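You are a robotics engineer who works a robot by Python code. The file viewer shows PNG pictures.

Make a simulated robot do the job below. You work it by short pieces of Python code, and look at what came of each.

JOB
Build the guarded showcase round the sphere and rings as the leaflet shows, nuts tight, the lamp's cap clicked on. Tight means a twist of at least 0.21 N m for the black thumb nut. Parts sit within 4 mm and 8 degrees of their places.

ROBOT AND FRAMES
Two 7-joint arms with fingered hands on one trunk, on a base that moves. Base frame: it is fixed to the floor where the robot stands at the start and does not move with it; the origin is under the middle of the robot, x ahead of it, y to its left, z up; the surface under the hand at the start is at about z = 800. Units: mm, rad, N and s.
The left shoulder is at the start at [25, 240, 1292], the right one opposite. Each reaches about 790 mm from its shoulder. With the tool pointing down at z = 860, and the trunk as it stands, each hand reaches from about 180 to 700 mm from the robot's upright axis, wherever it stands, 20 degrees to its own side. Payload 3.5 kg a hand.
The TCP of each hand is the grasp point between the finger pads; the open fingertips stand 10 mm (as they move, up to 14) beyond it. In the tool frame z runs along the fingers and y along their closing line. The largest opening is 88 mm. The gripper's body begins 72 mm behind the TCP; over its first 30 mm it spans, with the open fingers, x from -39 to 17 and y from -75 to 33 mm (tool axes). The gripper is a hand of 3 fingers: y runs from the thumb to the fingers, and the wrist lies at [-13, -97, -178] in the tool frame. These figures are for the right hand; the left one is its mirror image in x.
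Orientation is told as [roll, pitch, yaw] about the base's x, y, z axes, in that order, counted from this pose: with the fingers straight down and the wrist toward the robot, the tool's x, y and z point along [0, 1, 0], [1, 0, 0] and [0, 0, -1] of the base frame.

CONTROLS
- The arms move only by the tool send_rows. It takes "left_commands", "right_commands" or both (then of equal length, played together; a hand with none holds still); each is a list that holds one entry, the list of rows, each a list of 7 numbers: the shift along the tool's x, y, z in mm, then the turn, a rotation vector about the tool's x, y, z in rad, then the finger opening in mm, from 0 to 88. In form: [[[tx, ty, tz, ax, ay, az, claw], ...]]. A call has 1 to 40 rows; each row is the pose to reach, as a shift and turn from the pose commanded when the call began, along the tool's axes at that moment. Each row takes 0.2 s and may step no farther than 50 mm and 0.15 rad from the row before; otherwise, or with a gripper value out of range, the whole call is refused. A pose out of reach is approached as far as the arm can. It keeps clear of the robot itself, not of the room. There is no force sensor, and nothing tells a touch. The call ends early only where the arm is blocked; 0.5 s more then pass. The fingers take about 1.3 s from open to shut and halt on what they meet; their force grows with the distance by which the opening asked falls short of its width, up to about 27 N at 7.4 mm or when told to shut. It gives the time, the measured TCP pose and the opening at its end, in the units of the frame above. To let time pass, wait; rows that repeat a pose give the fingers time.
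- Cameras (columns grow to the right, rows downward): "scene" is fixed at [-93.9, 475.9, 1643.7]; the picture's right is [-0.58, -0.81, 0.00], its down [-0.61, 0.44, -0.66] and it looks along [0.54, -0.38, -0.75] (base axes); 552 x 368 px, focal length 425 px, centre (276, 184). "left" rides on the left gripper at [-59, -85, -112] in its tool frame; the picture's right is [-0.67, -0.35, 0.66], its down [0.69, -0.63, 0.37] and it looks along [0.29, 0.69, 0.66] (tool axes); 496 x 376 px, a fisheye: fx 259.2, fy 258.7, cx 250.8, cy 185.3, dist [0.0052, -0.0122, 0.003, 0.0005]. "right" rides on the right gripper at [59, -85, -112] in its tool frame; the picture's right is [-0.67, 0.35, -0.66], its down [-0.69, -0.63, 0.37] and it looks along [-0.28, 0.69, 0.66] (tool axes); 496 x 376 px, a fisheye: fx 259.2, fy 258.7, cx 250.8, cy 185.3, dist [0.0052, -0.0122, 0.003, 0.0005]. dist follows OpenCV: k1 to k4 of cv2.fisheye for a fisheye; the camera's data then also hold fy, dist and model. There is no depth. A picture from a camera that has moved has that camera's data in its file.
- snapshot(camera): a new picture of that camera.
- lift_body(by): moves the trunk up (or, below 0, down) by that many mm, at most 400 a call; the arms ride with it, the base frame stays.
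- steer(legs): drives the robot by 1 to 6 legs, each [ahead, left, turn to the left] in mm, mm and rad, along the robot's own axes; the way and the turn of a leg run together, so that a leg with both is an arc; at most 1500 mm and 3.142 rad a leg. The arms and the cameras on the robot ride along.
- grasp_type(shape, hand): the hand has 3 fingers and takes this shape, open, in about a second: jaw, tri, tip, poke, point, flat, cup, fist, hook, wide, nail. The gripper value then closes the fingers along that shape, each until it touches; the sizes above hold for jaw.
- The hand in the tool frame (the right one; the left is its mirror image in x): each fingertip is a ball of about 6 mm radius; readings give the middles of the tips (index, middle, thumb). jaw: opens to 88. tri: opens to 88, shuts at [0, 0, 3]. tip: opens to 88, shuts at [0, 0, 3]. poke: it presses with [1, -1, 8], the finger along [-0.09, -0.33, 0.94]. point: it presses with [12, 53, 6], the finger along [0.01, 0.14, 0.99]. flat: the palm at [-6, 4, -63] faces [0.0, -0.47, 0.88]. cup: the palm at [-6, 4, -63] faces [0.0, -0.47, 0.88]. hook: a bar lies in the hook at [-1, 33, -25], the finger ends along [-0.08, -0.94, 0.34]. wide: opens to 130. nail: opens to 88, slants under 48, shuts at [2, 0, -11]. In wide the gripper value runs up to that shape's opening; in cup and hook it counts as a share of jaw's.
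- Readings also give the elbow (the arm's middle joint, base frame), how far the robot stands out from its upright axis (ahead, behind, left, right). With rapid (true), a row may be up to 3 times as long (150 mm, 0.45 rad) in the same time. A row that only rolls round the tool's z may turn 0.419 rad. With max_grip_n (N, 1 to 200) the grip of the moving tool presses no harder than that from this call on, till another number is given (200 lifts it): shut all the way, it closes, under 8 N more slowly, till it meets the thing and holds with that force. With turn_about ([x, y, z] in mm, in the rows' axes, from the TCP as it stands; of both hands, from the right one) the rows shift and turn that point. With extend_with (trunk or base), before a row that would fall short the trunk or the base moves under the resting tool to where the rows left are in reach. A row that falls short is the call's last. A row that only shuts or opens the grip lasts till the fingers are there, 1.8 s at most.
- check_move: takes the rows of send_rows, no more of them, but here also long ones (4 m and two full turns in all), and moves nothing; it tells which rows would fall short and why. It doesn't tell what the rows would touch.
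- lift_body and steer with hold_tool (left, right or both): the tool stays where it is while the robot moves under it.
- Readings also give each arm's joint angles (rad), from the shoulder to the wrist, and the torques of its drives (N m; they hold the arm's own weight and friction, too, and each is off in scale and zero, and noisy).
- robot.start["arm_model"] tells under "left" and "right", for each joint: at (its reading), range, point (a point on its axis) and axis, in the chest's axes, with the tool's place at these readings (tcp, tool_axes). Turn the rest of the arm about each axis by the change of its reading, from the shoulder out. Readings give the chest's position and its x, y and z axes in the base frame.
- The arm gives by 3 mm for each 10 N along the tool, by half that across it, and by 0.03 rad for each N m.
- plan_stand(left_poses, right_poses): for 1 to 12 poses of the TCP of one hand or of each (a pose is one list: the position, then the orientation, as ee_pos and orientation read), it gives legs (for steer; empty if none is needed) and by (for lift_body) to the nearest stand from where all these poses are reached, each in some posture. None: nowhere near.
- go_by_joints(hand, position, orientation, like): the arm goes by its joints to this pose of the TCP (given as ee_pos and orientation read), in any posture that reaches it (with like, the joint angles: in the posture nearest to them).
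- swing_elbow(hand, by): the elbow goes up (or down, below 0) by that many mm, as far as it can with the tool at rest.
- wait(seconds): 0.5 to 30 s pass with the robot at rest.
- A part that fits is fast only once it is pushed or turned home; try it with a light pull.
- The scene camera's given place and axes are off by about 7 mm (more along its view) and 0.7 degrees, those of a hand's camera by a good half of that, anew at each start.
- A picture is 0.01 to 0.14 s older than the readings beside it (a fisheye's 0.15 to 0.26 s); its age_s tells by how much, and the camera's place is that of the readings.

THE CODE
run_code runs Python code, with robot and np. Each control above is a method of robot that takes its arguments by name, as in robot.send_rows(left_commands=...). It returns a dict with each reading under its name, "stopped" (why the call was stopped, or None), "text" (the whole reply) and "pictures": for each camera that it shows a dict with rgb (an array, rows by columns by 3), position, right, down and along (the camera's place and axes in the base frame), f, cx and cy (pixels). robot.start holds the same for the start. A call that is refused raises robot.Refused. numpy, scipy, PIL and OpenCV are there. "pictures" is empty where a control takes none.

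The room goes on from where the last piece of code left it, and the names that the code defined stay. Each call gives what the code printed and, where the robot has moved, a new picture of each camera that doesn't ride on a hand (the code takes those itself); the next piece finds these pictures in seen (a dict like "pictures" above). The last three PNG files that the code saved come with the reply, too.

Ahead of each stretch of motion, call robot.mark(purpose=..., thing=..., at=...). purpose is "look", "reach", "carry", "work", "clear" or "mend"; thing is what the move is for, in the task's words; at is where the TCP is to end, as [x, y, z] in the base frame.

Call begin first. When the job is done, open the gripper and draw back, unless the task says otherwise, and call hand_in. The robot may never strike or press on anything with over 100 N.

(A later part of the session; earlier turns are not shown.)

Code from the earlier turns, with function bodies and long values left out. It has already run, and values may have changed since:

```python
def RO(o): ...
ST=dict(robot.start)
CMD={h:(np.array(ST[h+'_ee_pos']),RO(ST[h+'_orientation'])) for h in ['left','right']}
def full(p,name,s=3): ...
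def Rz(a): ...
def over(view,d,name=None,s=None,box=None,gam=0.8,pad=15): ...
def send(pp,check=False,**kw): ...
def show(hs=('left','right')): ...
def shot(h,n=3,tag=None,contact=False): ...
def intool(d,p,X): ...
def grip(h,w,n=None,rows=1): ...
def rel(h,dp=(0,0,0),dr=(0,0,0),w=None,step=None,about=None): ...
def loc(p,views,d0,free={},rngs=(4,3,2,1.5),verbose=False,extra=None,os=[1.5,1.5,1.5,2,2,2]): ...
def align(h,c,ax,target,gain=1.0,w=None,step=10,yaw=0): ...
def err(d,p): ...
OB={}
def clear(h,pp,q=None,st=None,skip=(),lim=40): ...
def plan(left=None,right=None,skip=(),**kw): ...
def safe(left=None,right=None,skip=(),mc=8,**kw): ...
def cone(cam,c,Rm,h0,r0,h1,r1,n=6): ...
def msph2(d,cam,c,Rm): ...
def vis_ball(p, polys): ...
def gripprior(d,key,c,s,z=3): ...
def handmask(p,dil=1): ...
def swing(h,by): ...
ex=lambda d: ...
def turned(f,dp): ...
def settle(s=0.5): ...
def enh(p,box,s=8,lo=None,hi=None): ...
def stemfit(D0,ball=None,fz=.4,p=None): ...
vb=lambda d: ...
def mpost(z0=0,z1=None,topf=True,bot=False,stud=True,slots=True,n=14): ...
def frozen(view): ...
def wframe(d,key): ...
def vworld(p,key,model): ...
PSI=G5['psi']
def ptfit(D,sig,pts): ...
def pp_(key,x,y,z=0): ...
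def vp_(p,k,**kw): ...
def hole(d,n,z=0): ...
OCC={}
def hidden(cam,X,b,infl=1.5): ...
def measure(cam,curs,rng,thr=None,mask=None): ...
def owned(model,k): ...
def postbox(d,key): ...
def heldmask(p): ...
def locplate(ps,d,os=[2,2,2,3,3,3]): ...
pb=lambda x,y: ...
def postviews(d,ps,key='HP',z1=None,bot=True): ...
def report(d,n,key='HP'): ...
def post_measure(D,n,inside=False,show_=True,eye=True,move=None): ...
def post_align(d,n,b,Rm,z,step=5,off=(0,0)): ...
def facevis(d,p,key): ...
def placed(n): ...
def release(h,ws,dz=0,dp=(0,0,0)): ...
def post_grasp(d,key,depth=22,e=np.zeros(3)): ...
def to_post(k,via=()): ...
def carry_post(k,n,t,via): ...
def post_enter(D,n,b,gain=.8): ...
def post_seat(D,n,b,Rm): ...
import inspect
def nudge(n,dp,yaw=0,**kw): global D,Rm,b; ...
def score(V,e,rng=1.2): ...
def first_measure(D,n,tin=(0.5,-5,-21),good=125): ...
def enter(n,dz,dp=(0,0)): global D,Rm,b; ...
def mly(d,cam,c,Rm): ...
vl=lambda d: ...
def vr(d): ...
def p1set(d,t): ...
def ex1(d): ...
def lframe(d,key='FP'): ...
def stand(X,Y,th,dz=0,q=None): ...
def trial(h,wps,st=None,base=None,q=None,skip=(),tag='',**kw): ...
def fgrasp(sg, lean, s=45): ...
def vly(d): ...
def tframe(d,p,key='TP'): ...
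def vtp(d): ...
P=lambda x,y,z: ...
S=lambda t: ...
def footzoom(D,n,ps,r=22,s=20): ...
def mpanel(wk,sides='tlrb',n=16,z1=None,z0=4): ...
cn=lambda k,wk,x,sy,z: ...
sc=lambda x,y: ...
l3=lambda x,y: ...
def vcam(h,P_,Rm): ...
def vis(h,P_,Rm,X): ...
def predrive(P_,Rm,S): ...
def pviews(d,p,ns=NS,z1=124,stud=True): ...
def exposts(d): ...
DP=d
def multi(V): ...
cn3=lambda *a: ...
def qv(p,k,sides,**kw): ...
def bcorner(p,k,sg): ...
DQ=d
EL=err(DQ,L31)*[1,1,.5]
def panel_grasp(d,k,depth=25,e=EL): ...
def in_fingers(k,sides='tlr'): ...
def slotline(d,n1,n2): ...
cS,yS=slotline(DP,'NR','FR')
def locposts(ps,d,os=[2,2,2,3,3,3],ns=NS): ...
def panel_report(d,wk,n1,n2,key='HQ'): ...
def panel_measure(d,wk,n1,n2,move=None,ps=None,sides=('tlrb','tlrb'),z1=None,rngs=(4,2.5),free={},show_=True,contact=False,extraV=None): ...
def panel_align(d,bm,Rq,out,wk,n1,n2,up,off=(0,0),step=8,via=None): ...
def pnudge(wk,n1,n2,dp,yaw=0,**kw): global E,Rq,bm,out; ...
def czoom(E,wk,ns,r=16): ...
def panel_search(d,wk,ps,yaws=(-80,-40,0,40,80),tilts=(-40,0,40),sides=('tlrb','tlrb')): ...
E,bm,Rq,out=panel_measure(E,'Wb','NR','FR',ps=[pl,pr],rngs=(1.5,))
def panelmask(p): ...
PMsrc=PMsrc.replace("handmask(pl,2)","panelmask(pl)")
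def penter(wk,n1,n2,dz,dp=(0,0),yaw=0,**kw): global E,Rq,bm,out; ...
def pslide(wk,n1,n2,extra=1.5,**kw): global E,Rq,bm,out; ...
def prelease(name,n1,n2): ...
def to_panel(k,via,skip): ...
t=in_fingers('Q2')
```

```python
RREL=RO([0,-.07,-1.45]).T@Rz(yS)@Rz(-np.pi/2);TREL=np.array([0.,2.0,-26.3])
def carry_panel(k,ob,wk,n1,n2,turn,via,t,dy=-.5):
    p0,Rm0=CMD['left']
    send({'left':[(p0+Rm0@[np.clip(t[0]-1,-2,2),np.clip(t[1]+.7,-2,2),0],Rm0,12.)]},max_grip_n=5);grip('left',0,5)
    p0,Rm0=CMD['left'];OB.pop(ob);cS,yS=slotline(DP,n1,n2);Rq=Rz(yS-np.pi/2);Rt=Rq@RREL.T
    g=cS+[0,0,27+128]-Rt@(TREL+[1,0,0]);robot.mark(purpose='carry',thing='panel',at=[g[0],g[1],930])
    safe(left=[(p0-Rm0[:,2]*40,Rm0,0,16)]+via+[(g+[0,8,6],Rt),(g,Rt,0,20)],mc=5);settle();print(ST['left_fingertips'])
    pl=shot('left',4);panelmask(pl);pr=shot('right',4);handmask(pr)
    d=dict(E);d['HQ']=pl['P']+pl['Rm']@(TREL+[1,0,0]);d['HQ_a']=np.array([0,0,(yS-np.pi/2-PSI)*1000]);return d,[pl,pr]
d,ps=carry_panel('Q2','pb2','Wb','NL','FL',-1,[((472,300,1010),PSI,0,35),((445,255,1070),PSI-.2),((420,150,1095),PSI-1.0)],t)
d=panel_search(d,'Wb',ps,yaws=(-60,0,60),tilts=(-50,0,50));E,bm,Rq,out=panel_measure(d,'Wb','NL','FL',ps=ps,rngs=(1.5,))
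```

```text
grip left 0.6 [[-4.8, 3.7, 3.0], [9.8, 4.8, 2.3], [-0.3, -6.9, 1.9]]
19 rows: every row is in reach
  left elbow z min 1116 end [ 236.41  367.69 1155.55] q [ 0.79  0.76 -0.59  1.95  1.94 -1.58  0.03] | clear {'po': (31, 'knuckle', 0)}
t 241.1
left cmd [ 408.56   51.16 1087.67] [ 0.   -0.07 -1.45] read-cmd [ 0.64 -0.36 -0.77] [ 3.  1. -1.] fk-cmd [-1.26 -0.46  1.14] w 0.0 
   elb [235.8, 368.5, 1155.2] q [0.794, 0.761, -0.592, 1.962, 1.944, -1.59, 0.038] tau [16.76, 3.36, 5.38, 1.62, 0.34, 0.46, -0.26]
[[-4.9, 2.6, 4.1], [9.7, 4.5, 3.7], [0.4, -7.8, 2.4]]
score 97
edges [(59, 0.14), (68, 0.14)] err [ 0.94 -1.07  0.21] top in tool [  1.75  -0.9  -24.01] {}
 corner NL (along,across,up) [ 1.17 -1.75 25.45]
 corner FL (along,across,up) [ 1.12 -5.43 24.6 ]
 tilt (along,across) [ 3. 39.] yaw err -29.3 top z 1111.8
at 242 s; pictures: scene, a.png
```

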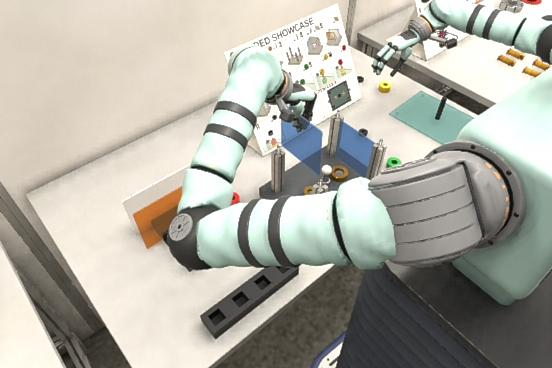

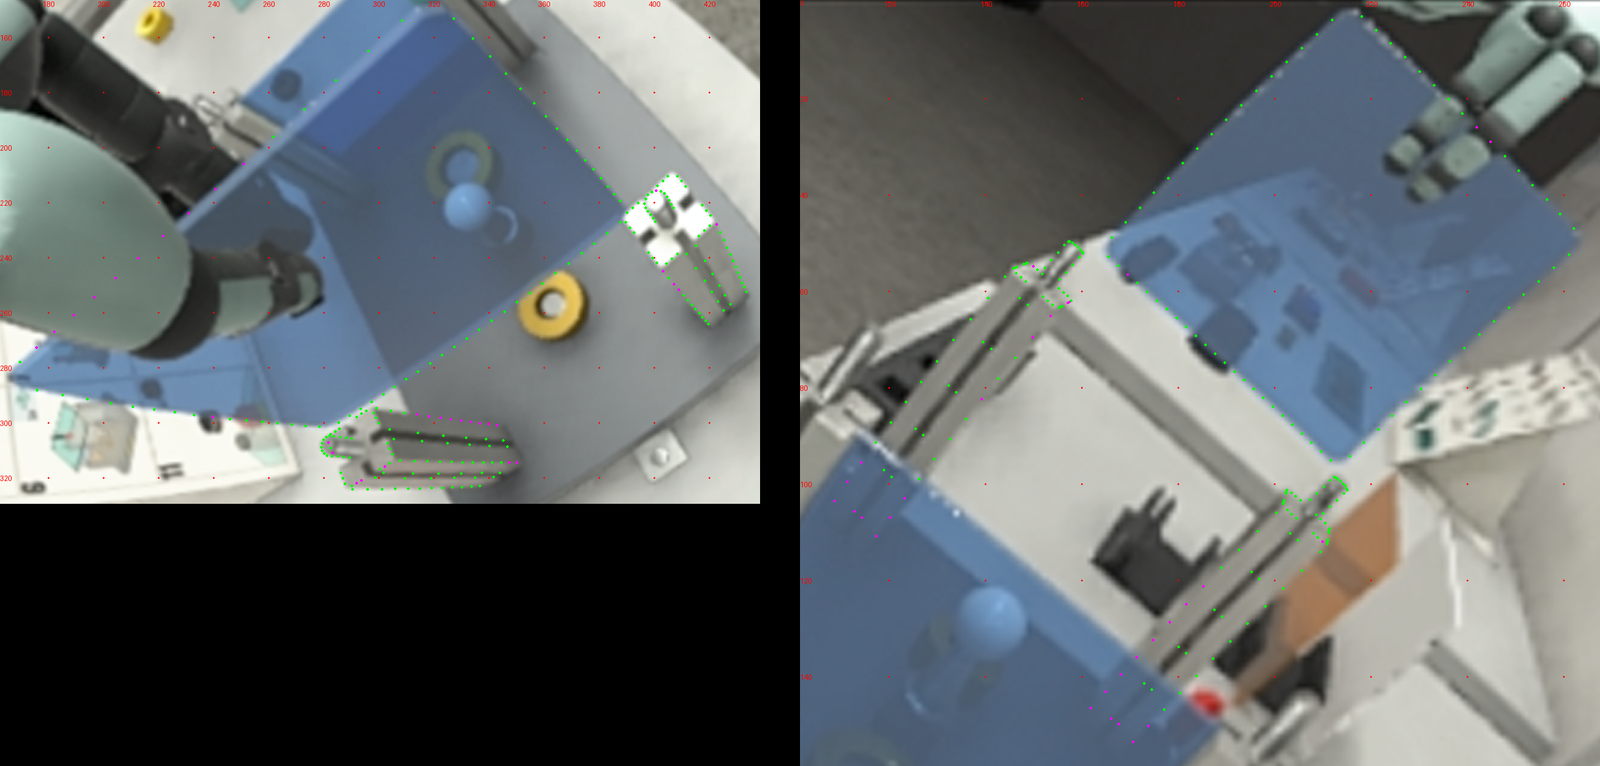

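```python
mv=panel_align(E,bm,Rq,out,'Wb','NL','FL',2.2,via=21)
E,bm,Rq,out=panel_measure(E,'Wb','NL','FL',move=mv,free=dict(TNL=[.5,.5,.4],TFL=[.5,.5,.4],TNL_a=[3,3,10],TFL_a=[3,3,10]));print(ST['left_fingertips'])
```

```text
t 243.0
left cmd [ 407.11   50.46 1064.9 ] [ 0.01 -0.03 -1.42] read-cmd [ 0.29 -1.56  1.1 ] [ 0. -1. -0.] fk-cmd [-1.69 -1.67  2.95] w 0.0 
   elb [231.3, 366.6, 1146.7] q [0.77, 0.75, -0.628, 1.969, 1.864, -1.576, 0.061] tau [16.95, 3.8, 5.26, 2.06, 0.35, 0.38, -0.19]
edges [(59, 0.19), (72, 0.11)] err [-0.1  -0.73  1.48] top in tool [  1.77  -1.2  -24.43] {'TNL': array([339.84,  44.38, 958.46]), 'TFL': array([478.97,  57.47, 959.3 ]), 'TNL_a': array([ 3.11,  0.1 , -7.26]), 'TFL_a': array([ 1.28,  1.12, 11.34])}
 corner NL (along,across,up) [-0.7   0.58  4.36]
 corner FL (along,across,up) [-0.7   0.08  3.8 ]
 tilt (along,across) [-2.  5.] yaw err -4.0 top z 1090.8
[[-4.9, 2.6, 4.1], [9.7, 4.5, 3.7], [0.4, -7.8, 2.4]]
at 244 s; pictures: scene, a.png
```

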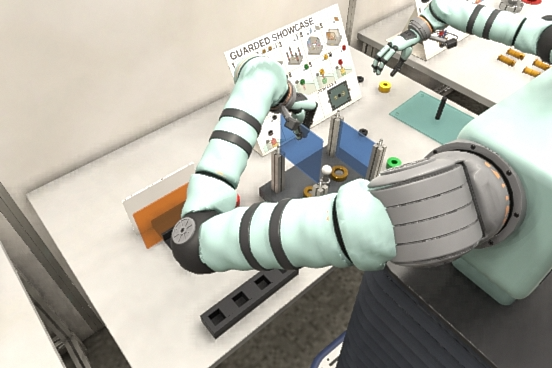

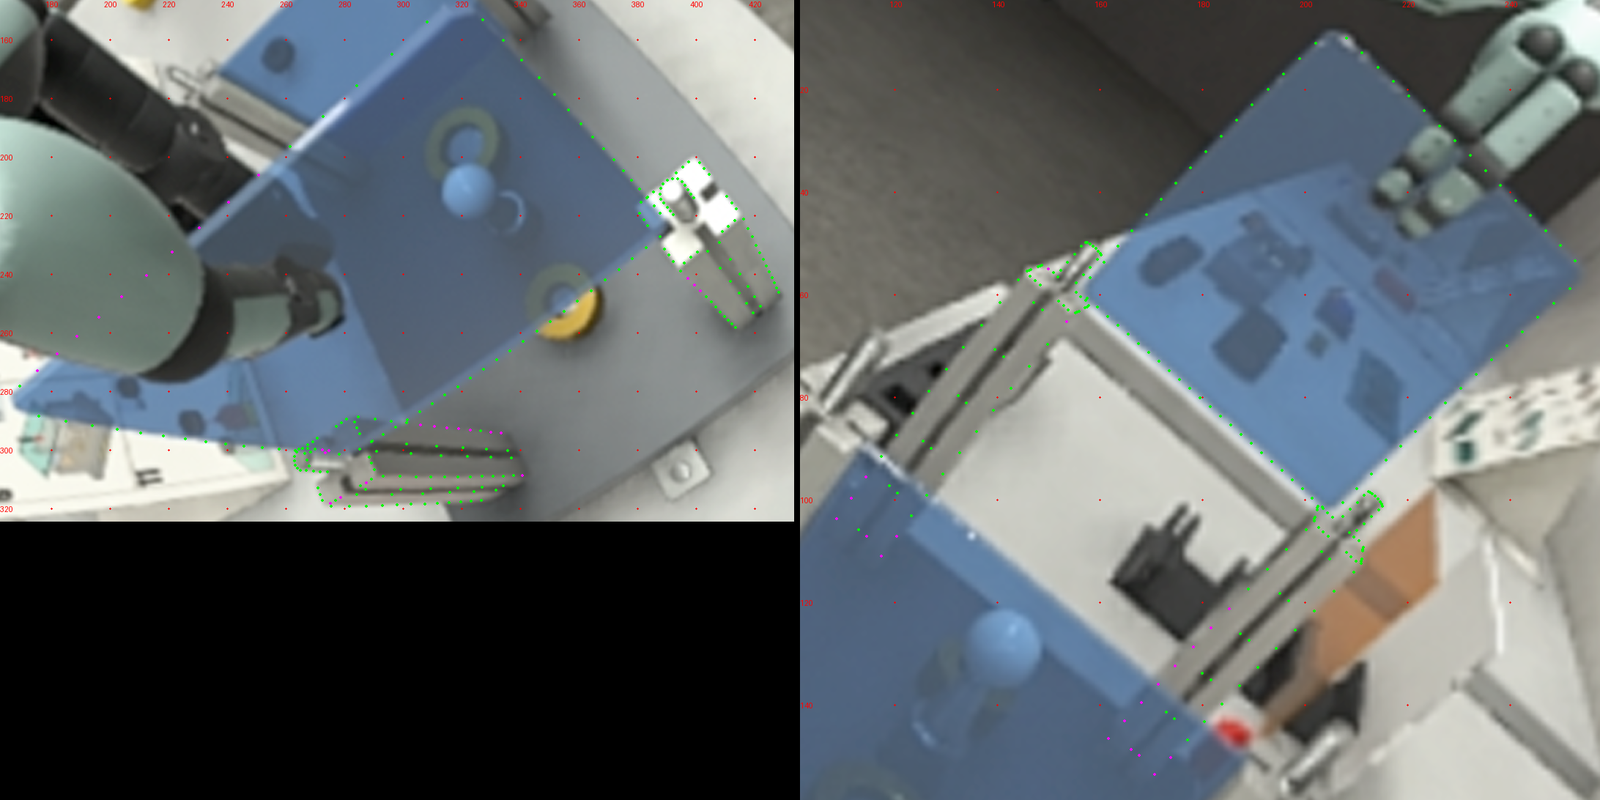

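```python
penter('Wb','NL','FL',8,(0.6,-0.3),0.003)
```

```text
t 244.9
left cmd [ 407.74   50.21 1056.9 ] [ 0.01 -0.03 -1.41] read-cmd [-0.94 -1.41  1.2 ] [ 0. -1. -4.] fk-cmd [-2.68 -1.79  2.5 ] w 0.0 
   elb [228.6, 366.2, 1143.0] q [0.754, 0.742, -0.634, 1.963, 1.845, -1.567, 0.045] tau [17.41, 3.73, 5.05, 2.2, 0.36, 0.39, -0.2]
edges [(58, 0.15), (69, 0.12)] err [-0.74 -0.89  1.38] top in tool [  1.86  -1.11 -24.18] {}
 corner NL (along,across,up) [-0.98 -0.07 -3.82]
 corner FL (along,across,up) [-0.98 -0.51 -4.71]
 tilt (along,across) [0. 6.] yaw err -3.5 top z 1082.4
at 245 s; pictures: scene, a.png
```

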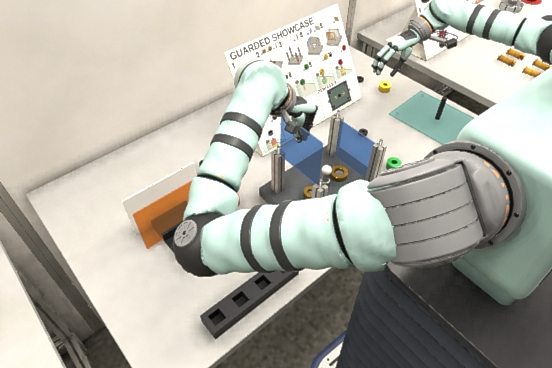

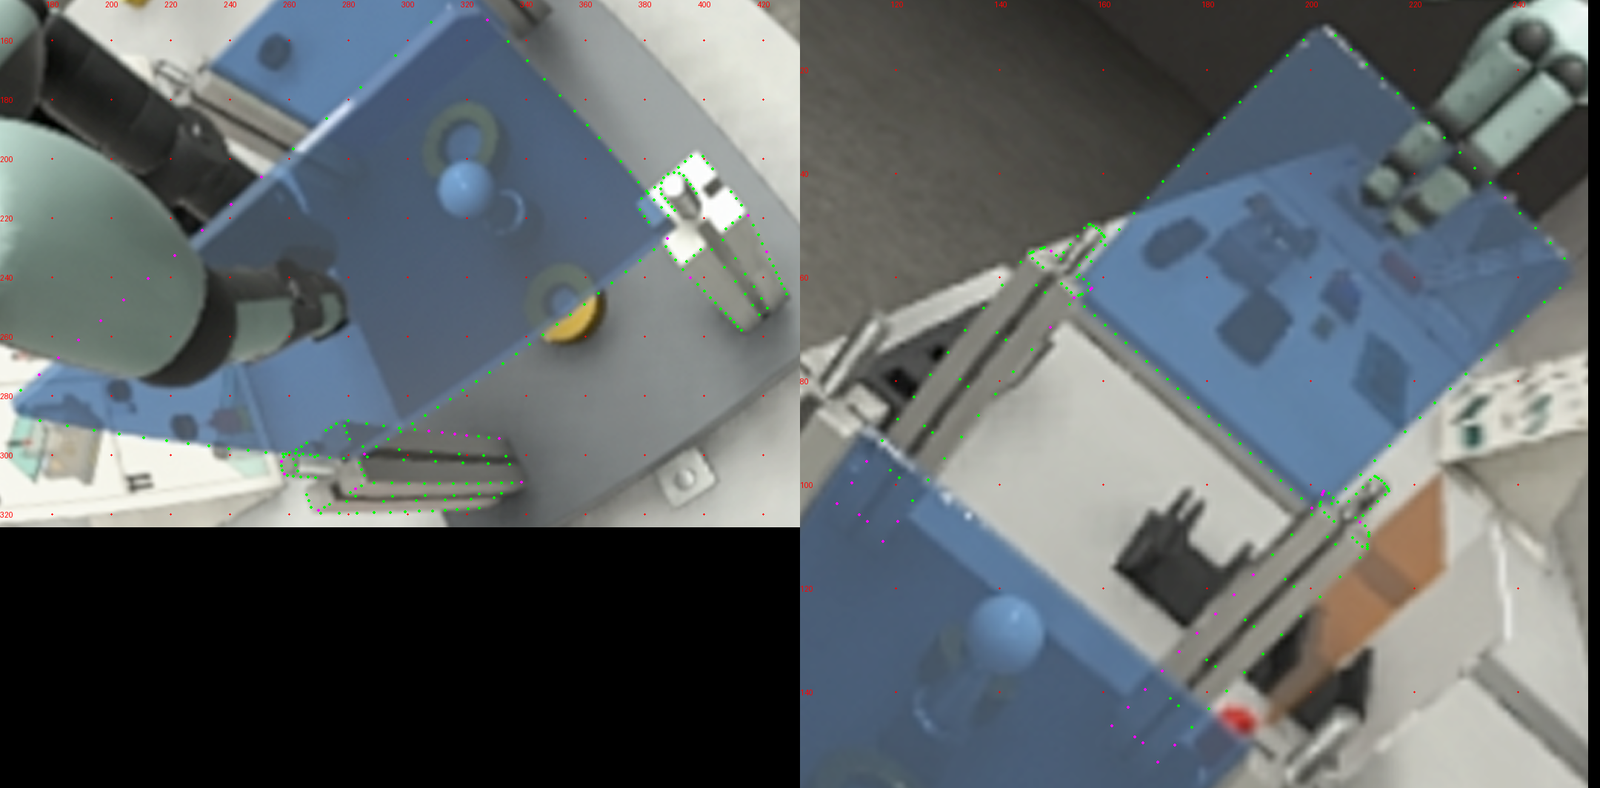

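```python
for k in('TNL','TFL','TNL_a','TFL_a','TNR','TFR','TNR_a','TFR_a'):DP[k]=E[k]
pslide('Wb','NL','FL',sides=('tb','t'))
```

```text
9 rows: every row is in reach
  left elbow z min 1078 end [ 185.43  336.35 1078.13] q [ 0.53  0.59 -0.67  1.75  1.6  -1.42 -0.28] | clear {}
t 247.1
left cmd [408.7   50.04 929.89] [ 0.01 -0.02 -1.41] read-cmd [-0.1  -2.04  1.51] [ 1. -3.  1.] fk-cmd [-2.37 -3.08  3.67] w 0.0 
   elb [186.0, 336.2, 1078.5] q [0.529, 0.588, -0.668, 1.765, 1.587, -1.424, -0.264] tau [13.25, 2.21, 2.62, 2.2, 0.17, -0.06, -0.27]
edges [(20, 0.11), (15, 0.08)] err [-0.1  -1.39  2.09] top in tool [  1.56  -3.78 -25.5 ] {}
 corner NL (along,across,up) [   0.47   -0.28 -129.08]
 corner FL (along,across,up) [   0.46    0.86 -129.48]
 tilt (along,across) [-4. 15.] yaw err 9.1 top z 957.4
at 248 s; pictures: scene, a.png
```

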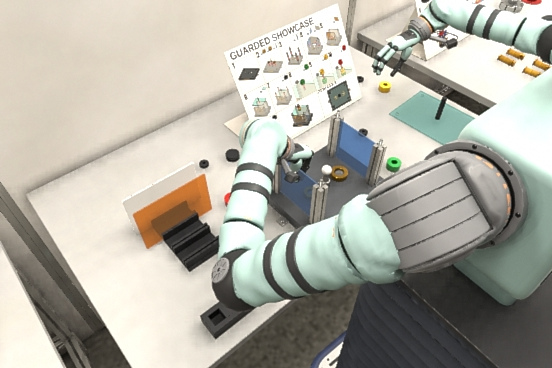

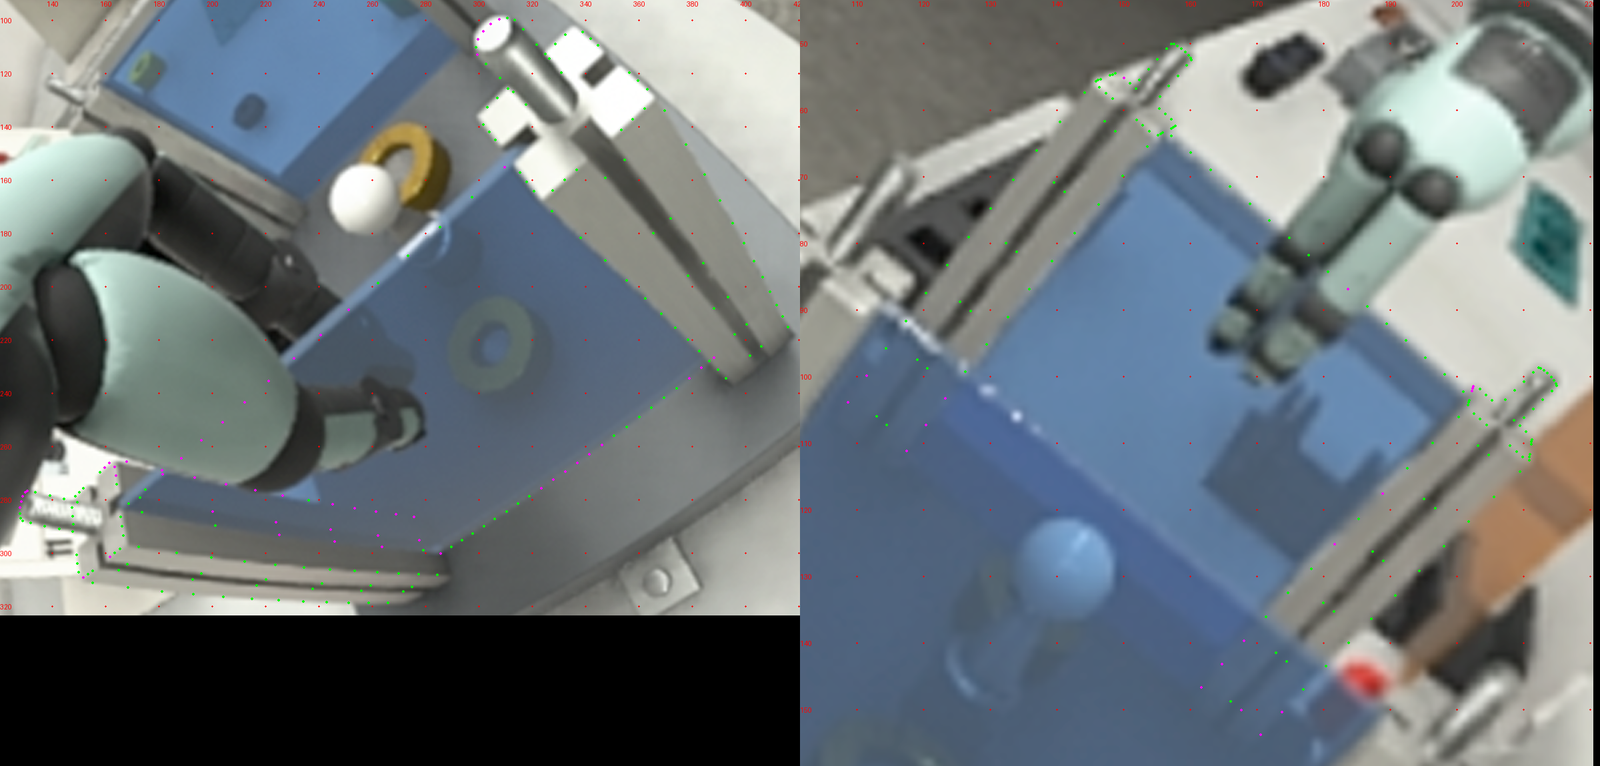

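```python
prelease('sideL','NL','FL')
to_panel('Q4',[((490,190,1015),PSI-.6)],('pg','sideL'))
p=shot('left',6);full(p,'a.png');handmask(p);pG=p
```

```text
opening 15.6 [[-4.8, 14.9, 3.4], [9.0, 14.1, 3.1], [-0.3, -16.7, 2.3]]
19 rows: every row is in reach
  left elbow z min 1085 end [ 207.26  357.7  1113.9 ] q [ 0.63  0.67 -0.46  1.17  0.94 -1.12  0.67] | clear {'po': (12, 'thumbroot', 18)}
t 253.1
left cmd [584.4  317.65 907.2 ] [0.   0.03 0.09] read-cmd [-1.2   2.25  0.1 ] [3. 0. 1.] fk-cmd [-3.55  1.48  1.14] w 25.2 
   elb [204.2, 364.0, 1114.8] q [0.62, 0.693, -0.466, 1.204, 0.942, -1.133, 0.688] tau [18.23, 5.4, 4.31, 3.07, 0.04, 0.33, -0.26]
at 254 s; pictures: scene, a.png
```

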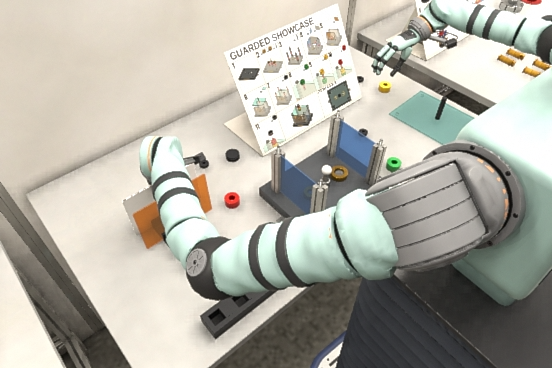

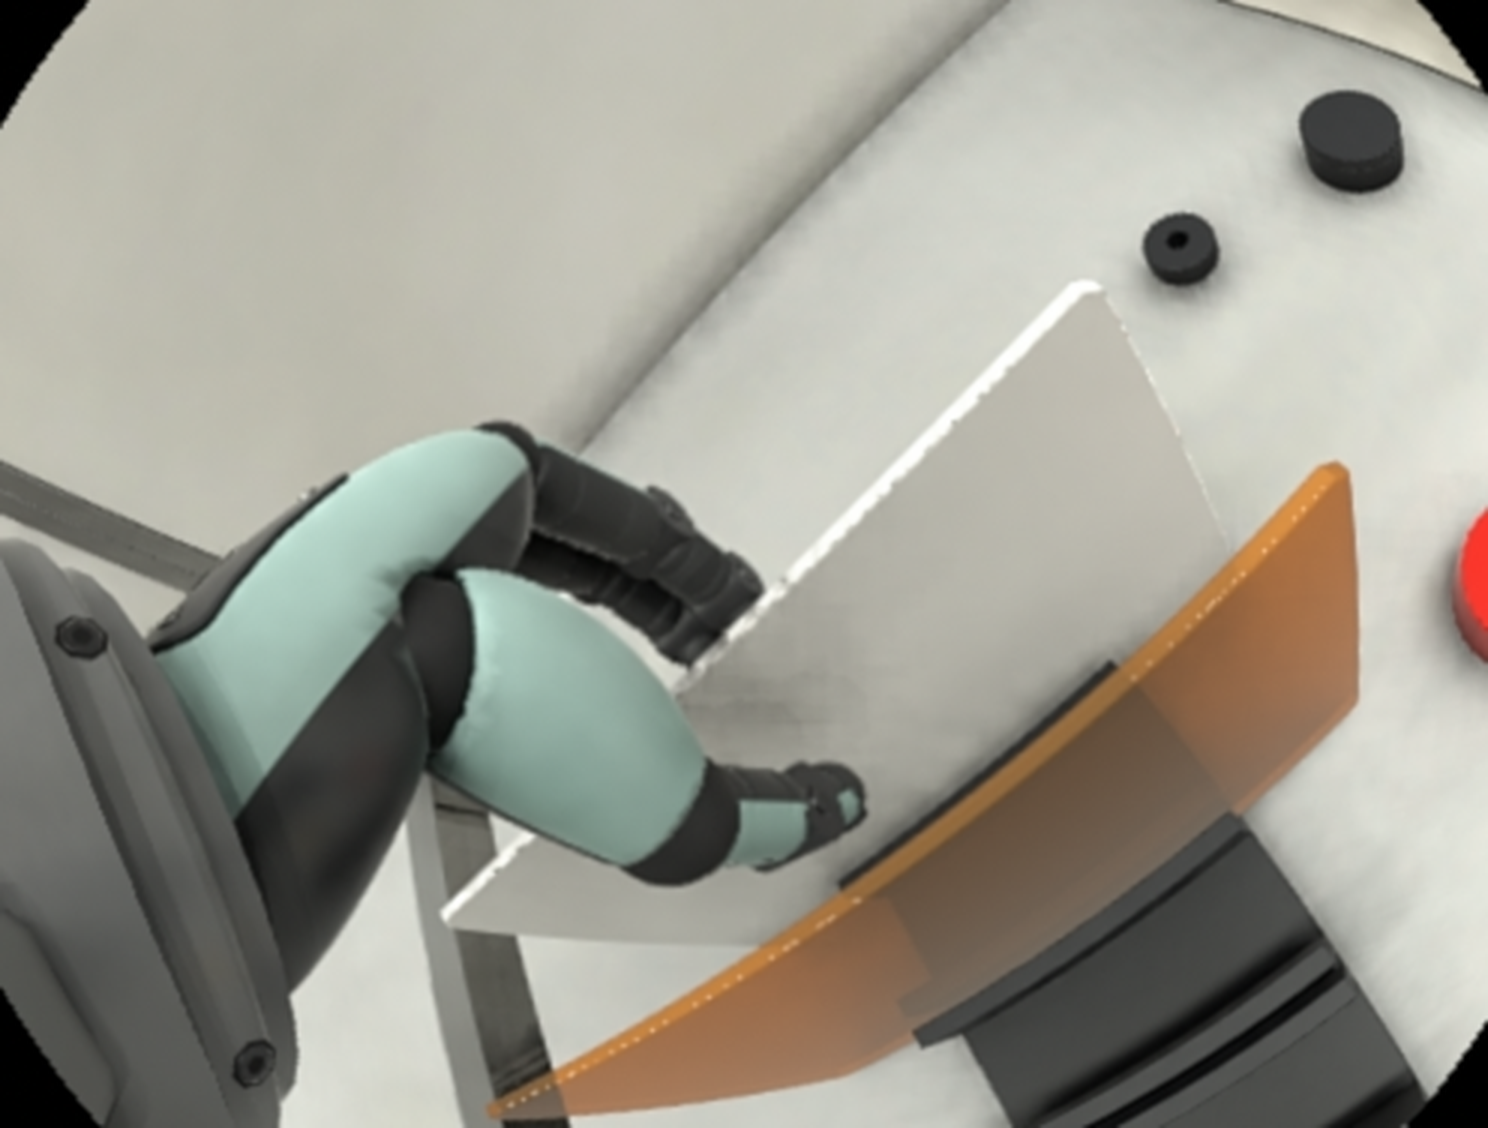

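```python
d=dict(DQ);d.update(Hh=127.9,Tt=3.,Wb=125.6,Wo=185.6);DQ=d;p=pG
d=loc(p,[qv(p,'Q3','tlr'),bcorner(p,'Q3',-1),bcorner(p,'Q3',1)],d,os=[2,2,2,3,3,5],rngs=(5,3,2,1.5));print(err(d,p))
d=ptfit(d,dict(Q4=[3,3,1],Q4_a=[5,10,8]),[(p,l3(1090,270),cn('Q4','Wo',0,-1,0)),(p,l3(433,922),cn('Q4','Wo',0,1,0)),(p,l3(775,590),cn('Q4','Wo',0,-.11,0))][:2])
t=intool(d,p,d['Q4']);print(t,d['Q4']);over(multi([qv(p,'Q3','tlr'),qv(p,'Q4','tlrb')]),d,'a.png')
```

```text
[-2.57  2.79  7.67]
pt resid [-0.2  0.4  1.1 -0.3]
[ -0.95  -0.7  -25.43] [581.62 319.26 940.3 ]
at 254 s; pictures: a.png
```

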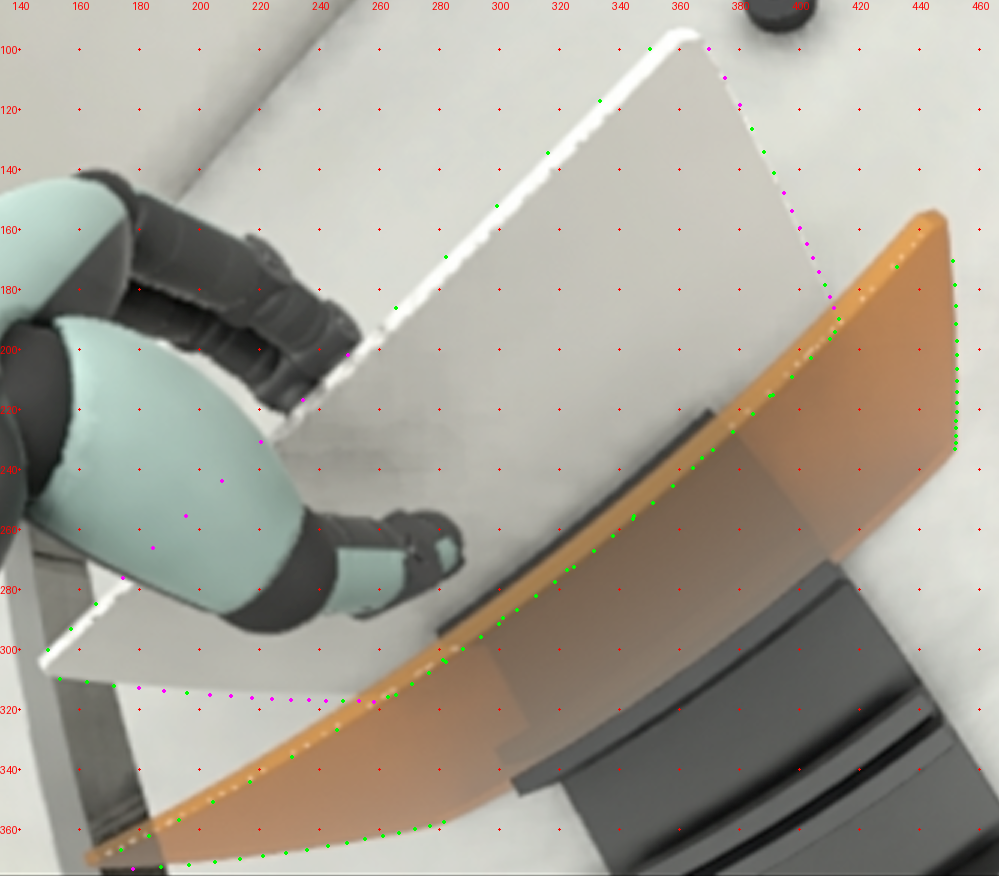

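```python
yL=slotline(DP,'NL','FL')[1];RREL=RO([0.005,-.04,-1.425]).T@Rz(yL-np.pi/2);TREL=np.array([0.,0,-24.8])
src=inspect.getsource(carry_panel).replace('max_grip_n=5);grip(\'left\',0,5)','max_grip_n=N);grip(\'left\',0,N)').replace('dy=-.5','N=5');exec(src)
d,ps=carry_panel('Q4','pg','Wo','FR','FL',0,[((585,312,1010),PSI,0,35),((570,250,1070),PSI),((520,90,1095),PSI)],t,N=7)
full(ps[0],'a.png');full(ps[1],'b.png')
```

```text
grip left 1.6 [[-5.4, 5.5, 2.9], [9.4, 5.6, 3.6], [0.1, -6.5, 2.4]]
16 rows: every row is in reach
  left elbow z min 1115 end [ 298.02  201.03 1145.11] q [ 1.02  0.22 -0.81  1.75  1.21 -2.4   2.09] | clear {'po': (19, 'thumbroot', 0)}
t 259.4
left cmd [ 489.29  -42.81 1089.62] [ 0.01 -0.04  0.14] read-cmd [-0.19 -2.19  1.18] [-1. -1.  2.] fk-cmd [-0.88 -2.06  2.56] w 0.0 
   elb [295.6, 198.5, 1142.3] q [1.009, 0.208, -0.792, 1.752, 1.197, -2.421, 2.093] tau [18.74, 0.53, 4.93, 3.26, -0.12, -0.07, -0.24]
[[-3.6, 4.7, 2.9], [8.5, 4.1, 2.6], [-0.7, -6.8, 1.8]]
at 260 s; pictures: scene, a.png, b.png
```

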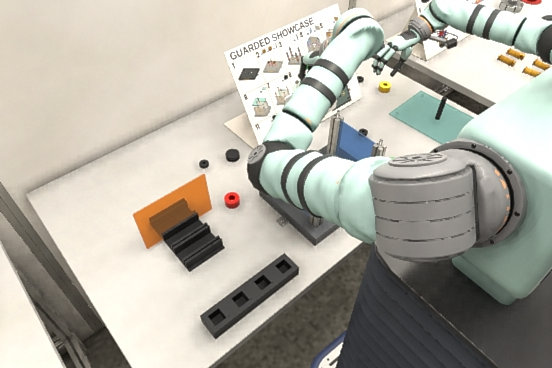

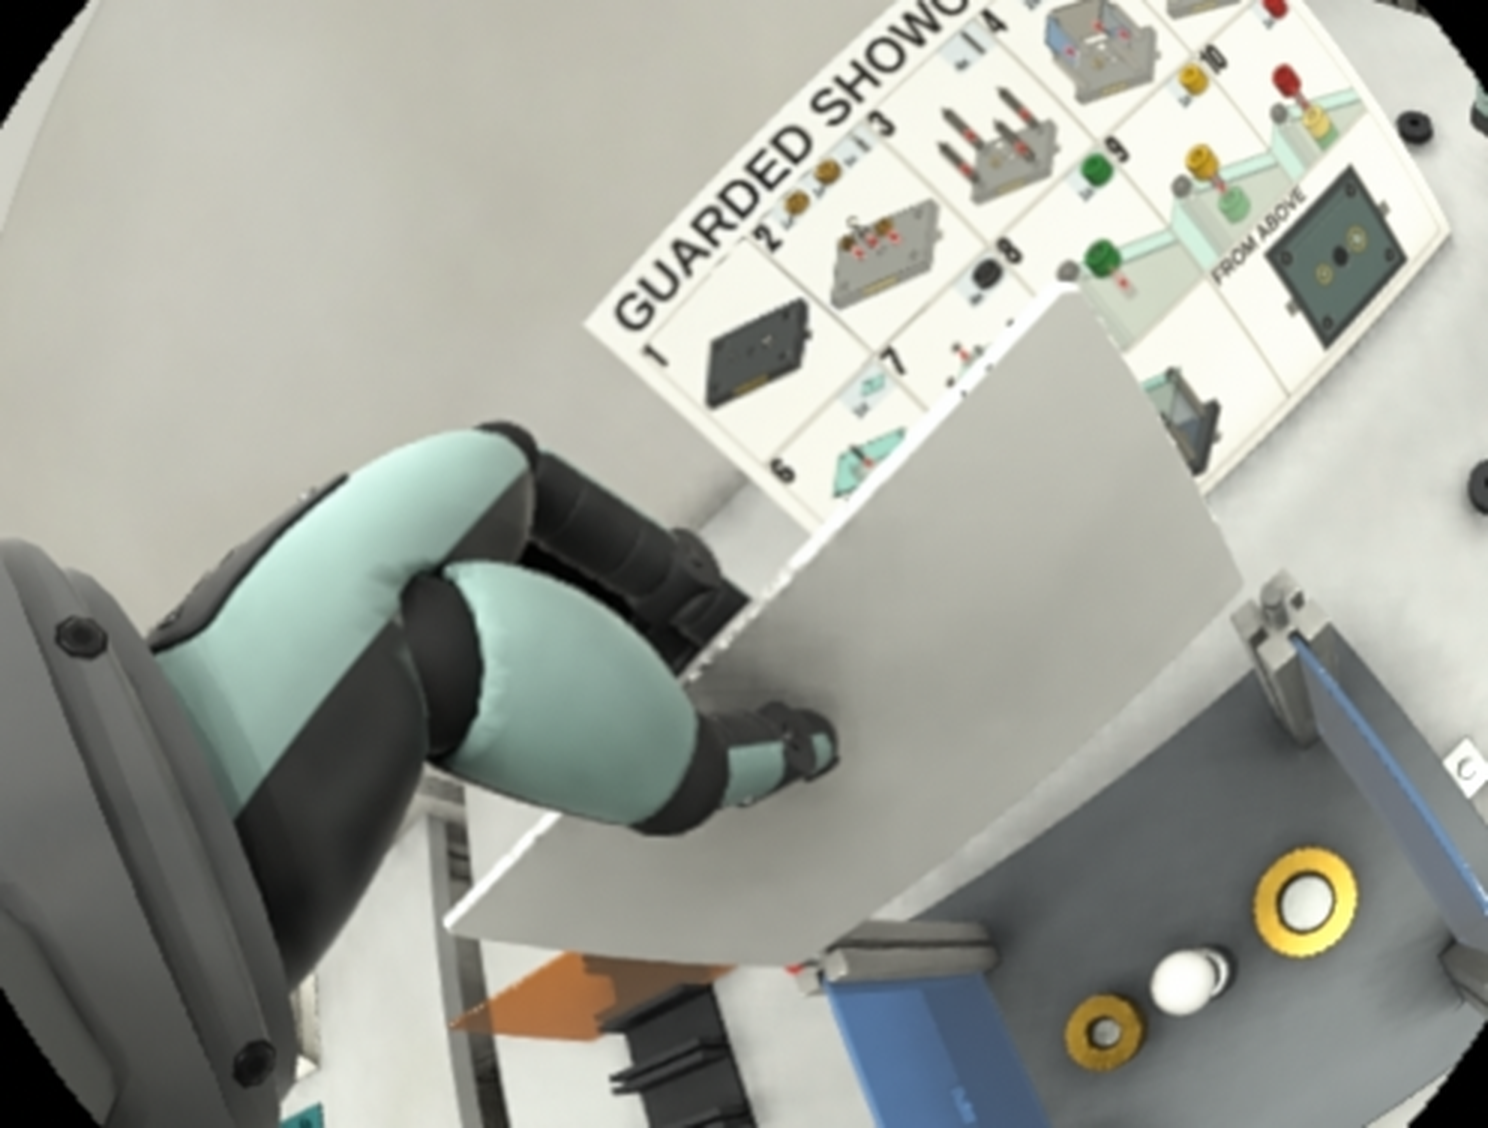

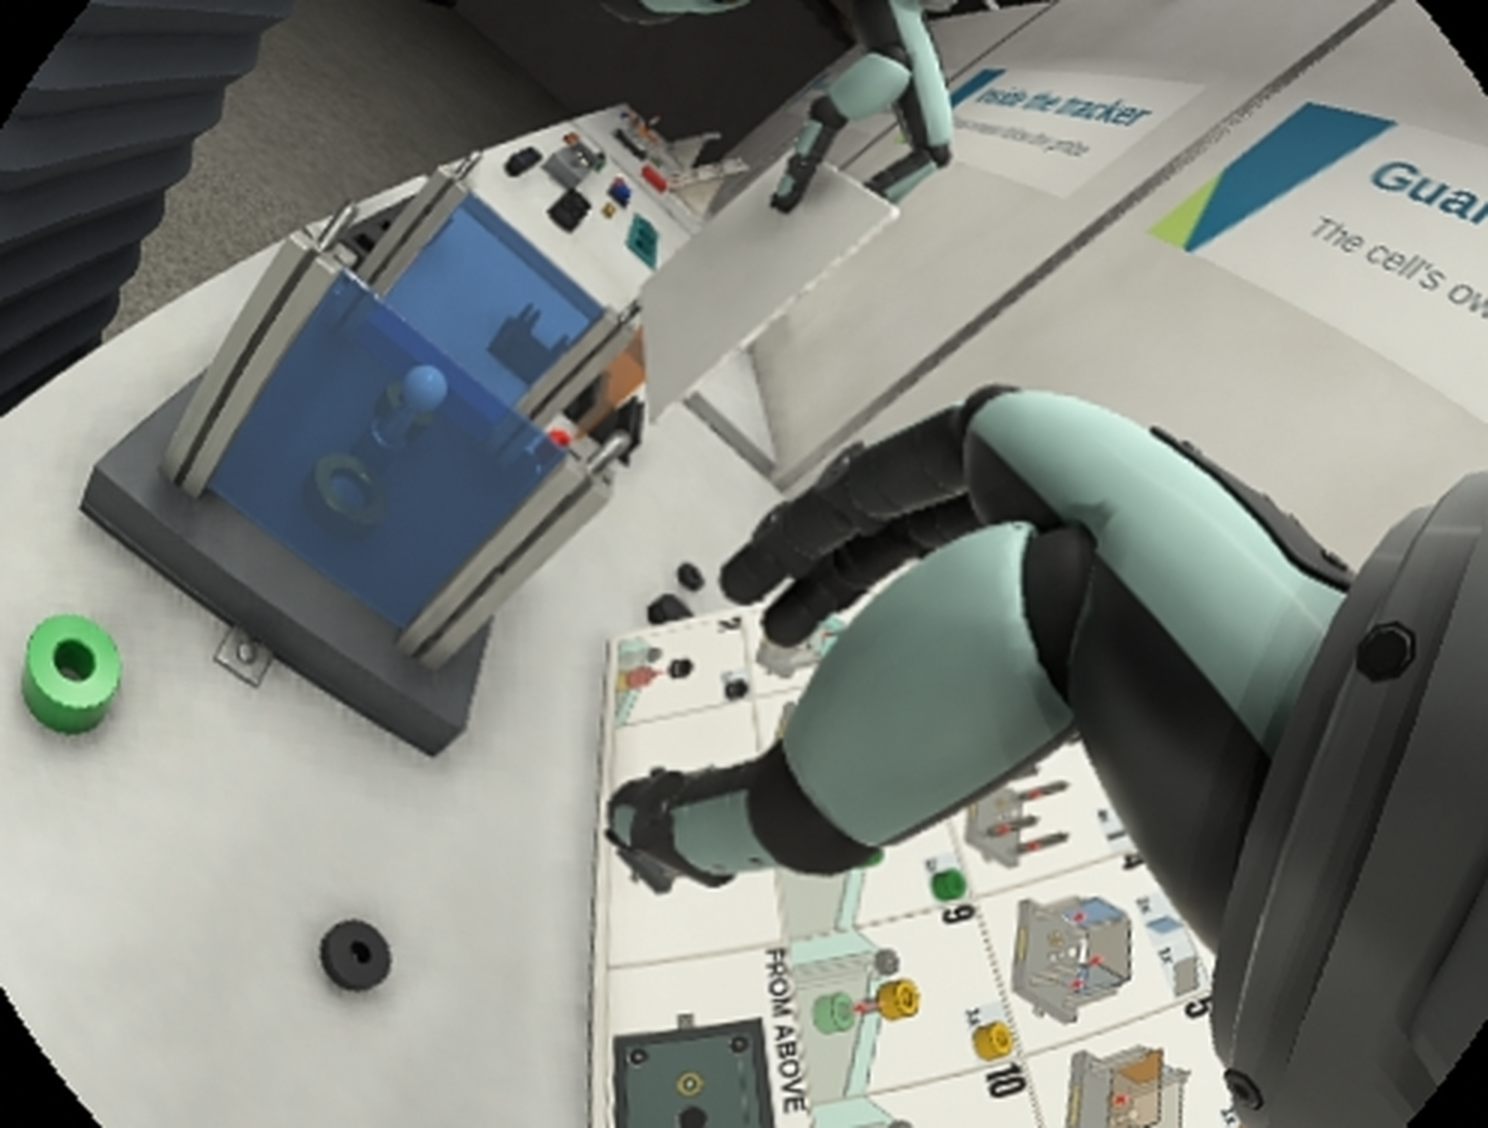

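```python
def setocc(d,wk):
    c,Rq=wframe(d,'HQ');OCC['HQ']=(c-Rq[:,2]*64,np.array([.5,d[wk]/2-1,63.]),Rq)
_mp=inspect.getsource(mpanel).replace("        return o\n","        for c_ in o:c_.own='HQ'\n        return o\n");exec(_mp)
pl,pr=ps;d['Wo']=185.6;setocc(d,'Wo');d=locposts(ps,d)
d=ptfit(d,dict(HQ=5,HQ_a=60),[(pl,l3(1073,275),cn('HQ','Wo',0,-1,0)),(pl,l3(436,927),cn('HQ','Wo',0,1,0)),(pl,l3(1248,583),cn('HQ','Wo',-1,-1,1)),(pr,l3(651,428),cn('HQ','Wo',0,-1,1)),(pr,l3(900,208),cn('HQ','Wo',0,-1,0)),(pr,l3(638,296),cn('HQ','Wo',-1,1,1))]);setocc(d,'Wo')
E,bm,Rq,out=panel_measure(d,'Wo','FR','FL',ps=ps,rngs=(2,1.5),sides=('lrb','tlrb'),free=dict(Wo=.7))
```

```text
pt resid [-0.3 -0.1  1.2 -0.4 -0.3 -0.5  0.1 -0.6 -1.3 -0.1  1.1 -2.1]
edges [(54, 0.15), (58, 0.18)] err [ 0.28 -2.05  0.63] top in tool [  0.74   0.1  -25.75] {'Wo': np.float64(184.35)}
 corner FR (along,across,up) [-2.88 -5.57 29.22]
 corner FL (along,across,up) [-3.43  8.64 28.36]
 tilt (along,across) [  7. -14.] yaw err 77.1 top z 1116.0
at 260 s; pictures: a.png
```

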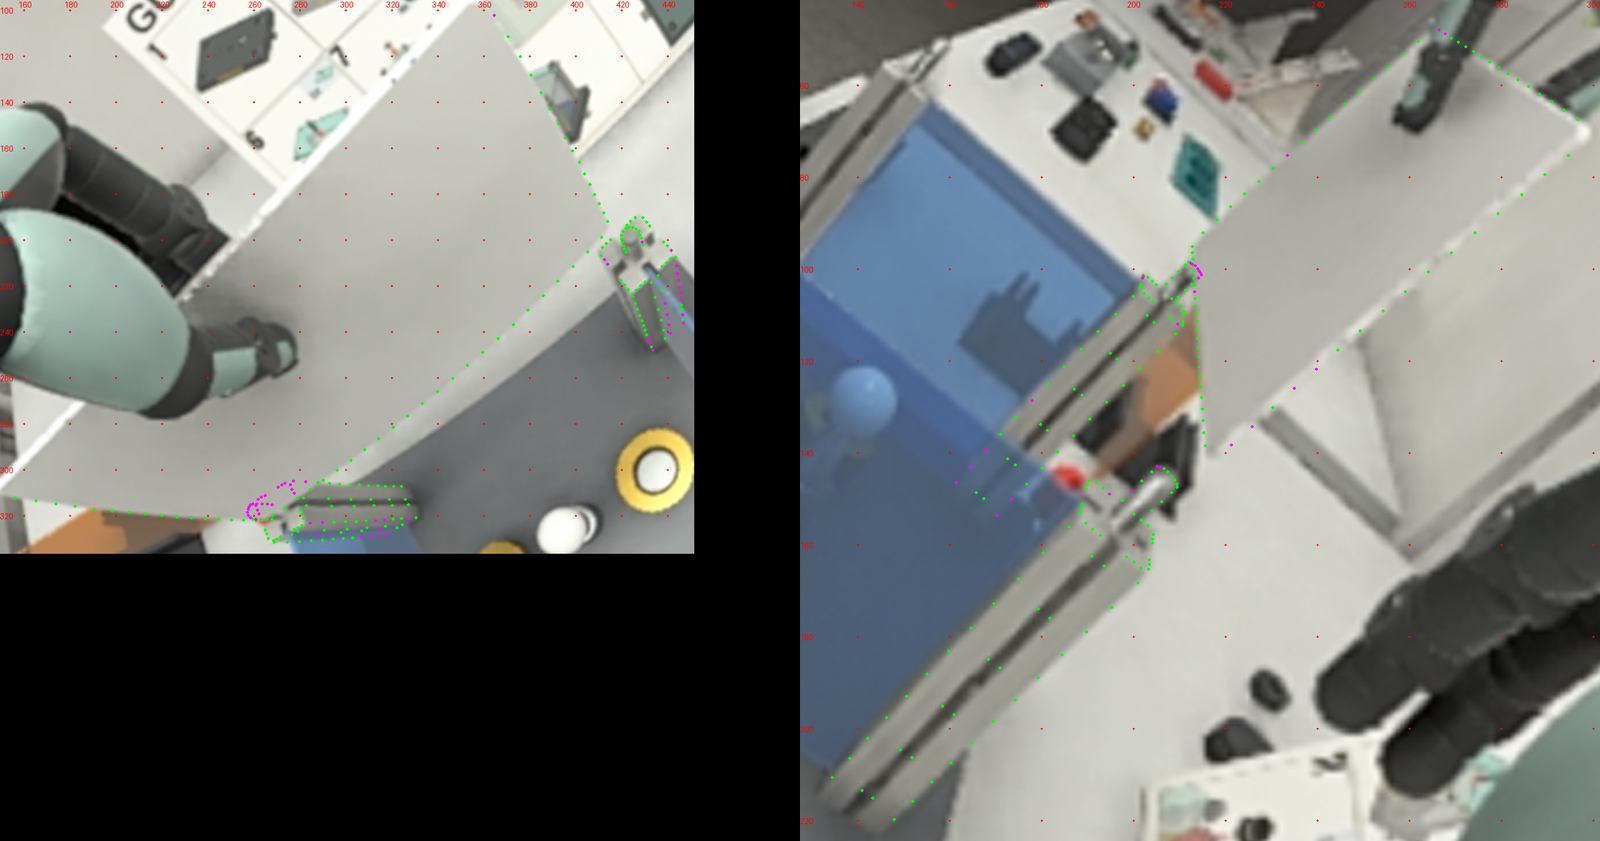

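```python
FRONT=[True]
_mp=_mp.replace("x=-f*t if cl[2]>0 else f*t","x=-f*t if cl[2]>0 and not FRONT[0] else f*t").replace("x=-f*t if cl[1]*sg>w else f*t","x=-f*t if cl[1]*sg>w and not FRONT[0] else f*t");exec(_mp)
PMsrc=PMsrc.replace("    d=locposts(ps,d);","    setocc(d,wk) if FRONT[0] else OCC.pop('HQ',None)\n    d=locposts(ps,d);");exec(PMsrc)
E['Wo']=185.6
E,bm,Rq,out=panel_measure(E,'Wo','FR','FL',ps=ps,rngs=(2.5,1.5),free=dict(Wo=.3),show_=False)
mv=panel_align(E,bm,Rq,out,'Wo','FR','FL',2.5,via=23)
E,bm,Rq,out=panel_measure(E,'Wo','FR','FL',move=mv,free=dict(Wo=.3));print(ST['left_fingertips']);czoom(E,'Wo',('FR','FL'))
```

```text
edges [(62, 0.13), (63, 0.23)] err [ 0.19 -2.09  1.03] top in tool [  1.19   0.14 -24.65] {'Wo': np.float64(185.16)}
 corner FR (along,across,up) [-2.74 -5.87 28.73]
 corner FL (along,across,up) [-3.28  8.2  27.42]
 tilt (along,across) [  9. -11.] yaw err 76.0 top z 1115.3
t 261.6
left cmd [ 489.31  -40.84 1064.07] [ 0.01 -0.05  0.07] read-cmd [-0.51 -0.26 -0.87] [-1. -0. -3.] fk-cmd [-3.13 -1.57  1.01] w 0.0 
   elb [288.6, 216.6, 1135.0] q [0.972, 0.258, -0.855, 1.772, 1.089, -2.241, 1.953] tau [19.09, 0.27, 5.09, 3.44, -0.11, -0.1, -0.18]
edges [(45, 0.22), (67, 0.15)] err [-0.61 -1.76 -0.3 ] top in tool [  0.3    0.16 -26.13] {'Wo': np.float64(185.41)}
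 corner FR (along,across,up) [-2.   -3.98  3.61]
 corner FL (along,across,up) [-2.64 11.31  1.81]
 tilt (along,across) [ 13. -24.] yaw err 82.5 top z 1089.9
[[-3.6, 4.7, 2.9], [8.6, 4.1, 3.6], [0.3, -6.3, 2.7]]
at 262 s; pictures: scene, a.png, b.png
```

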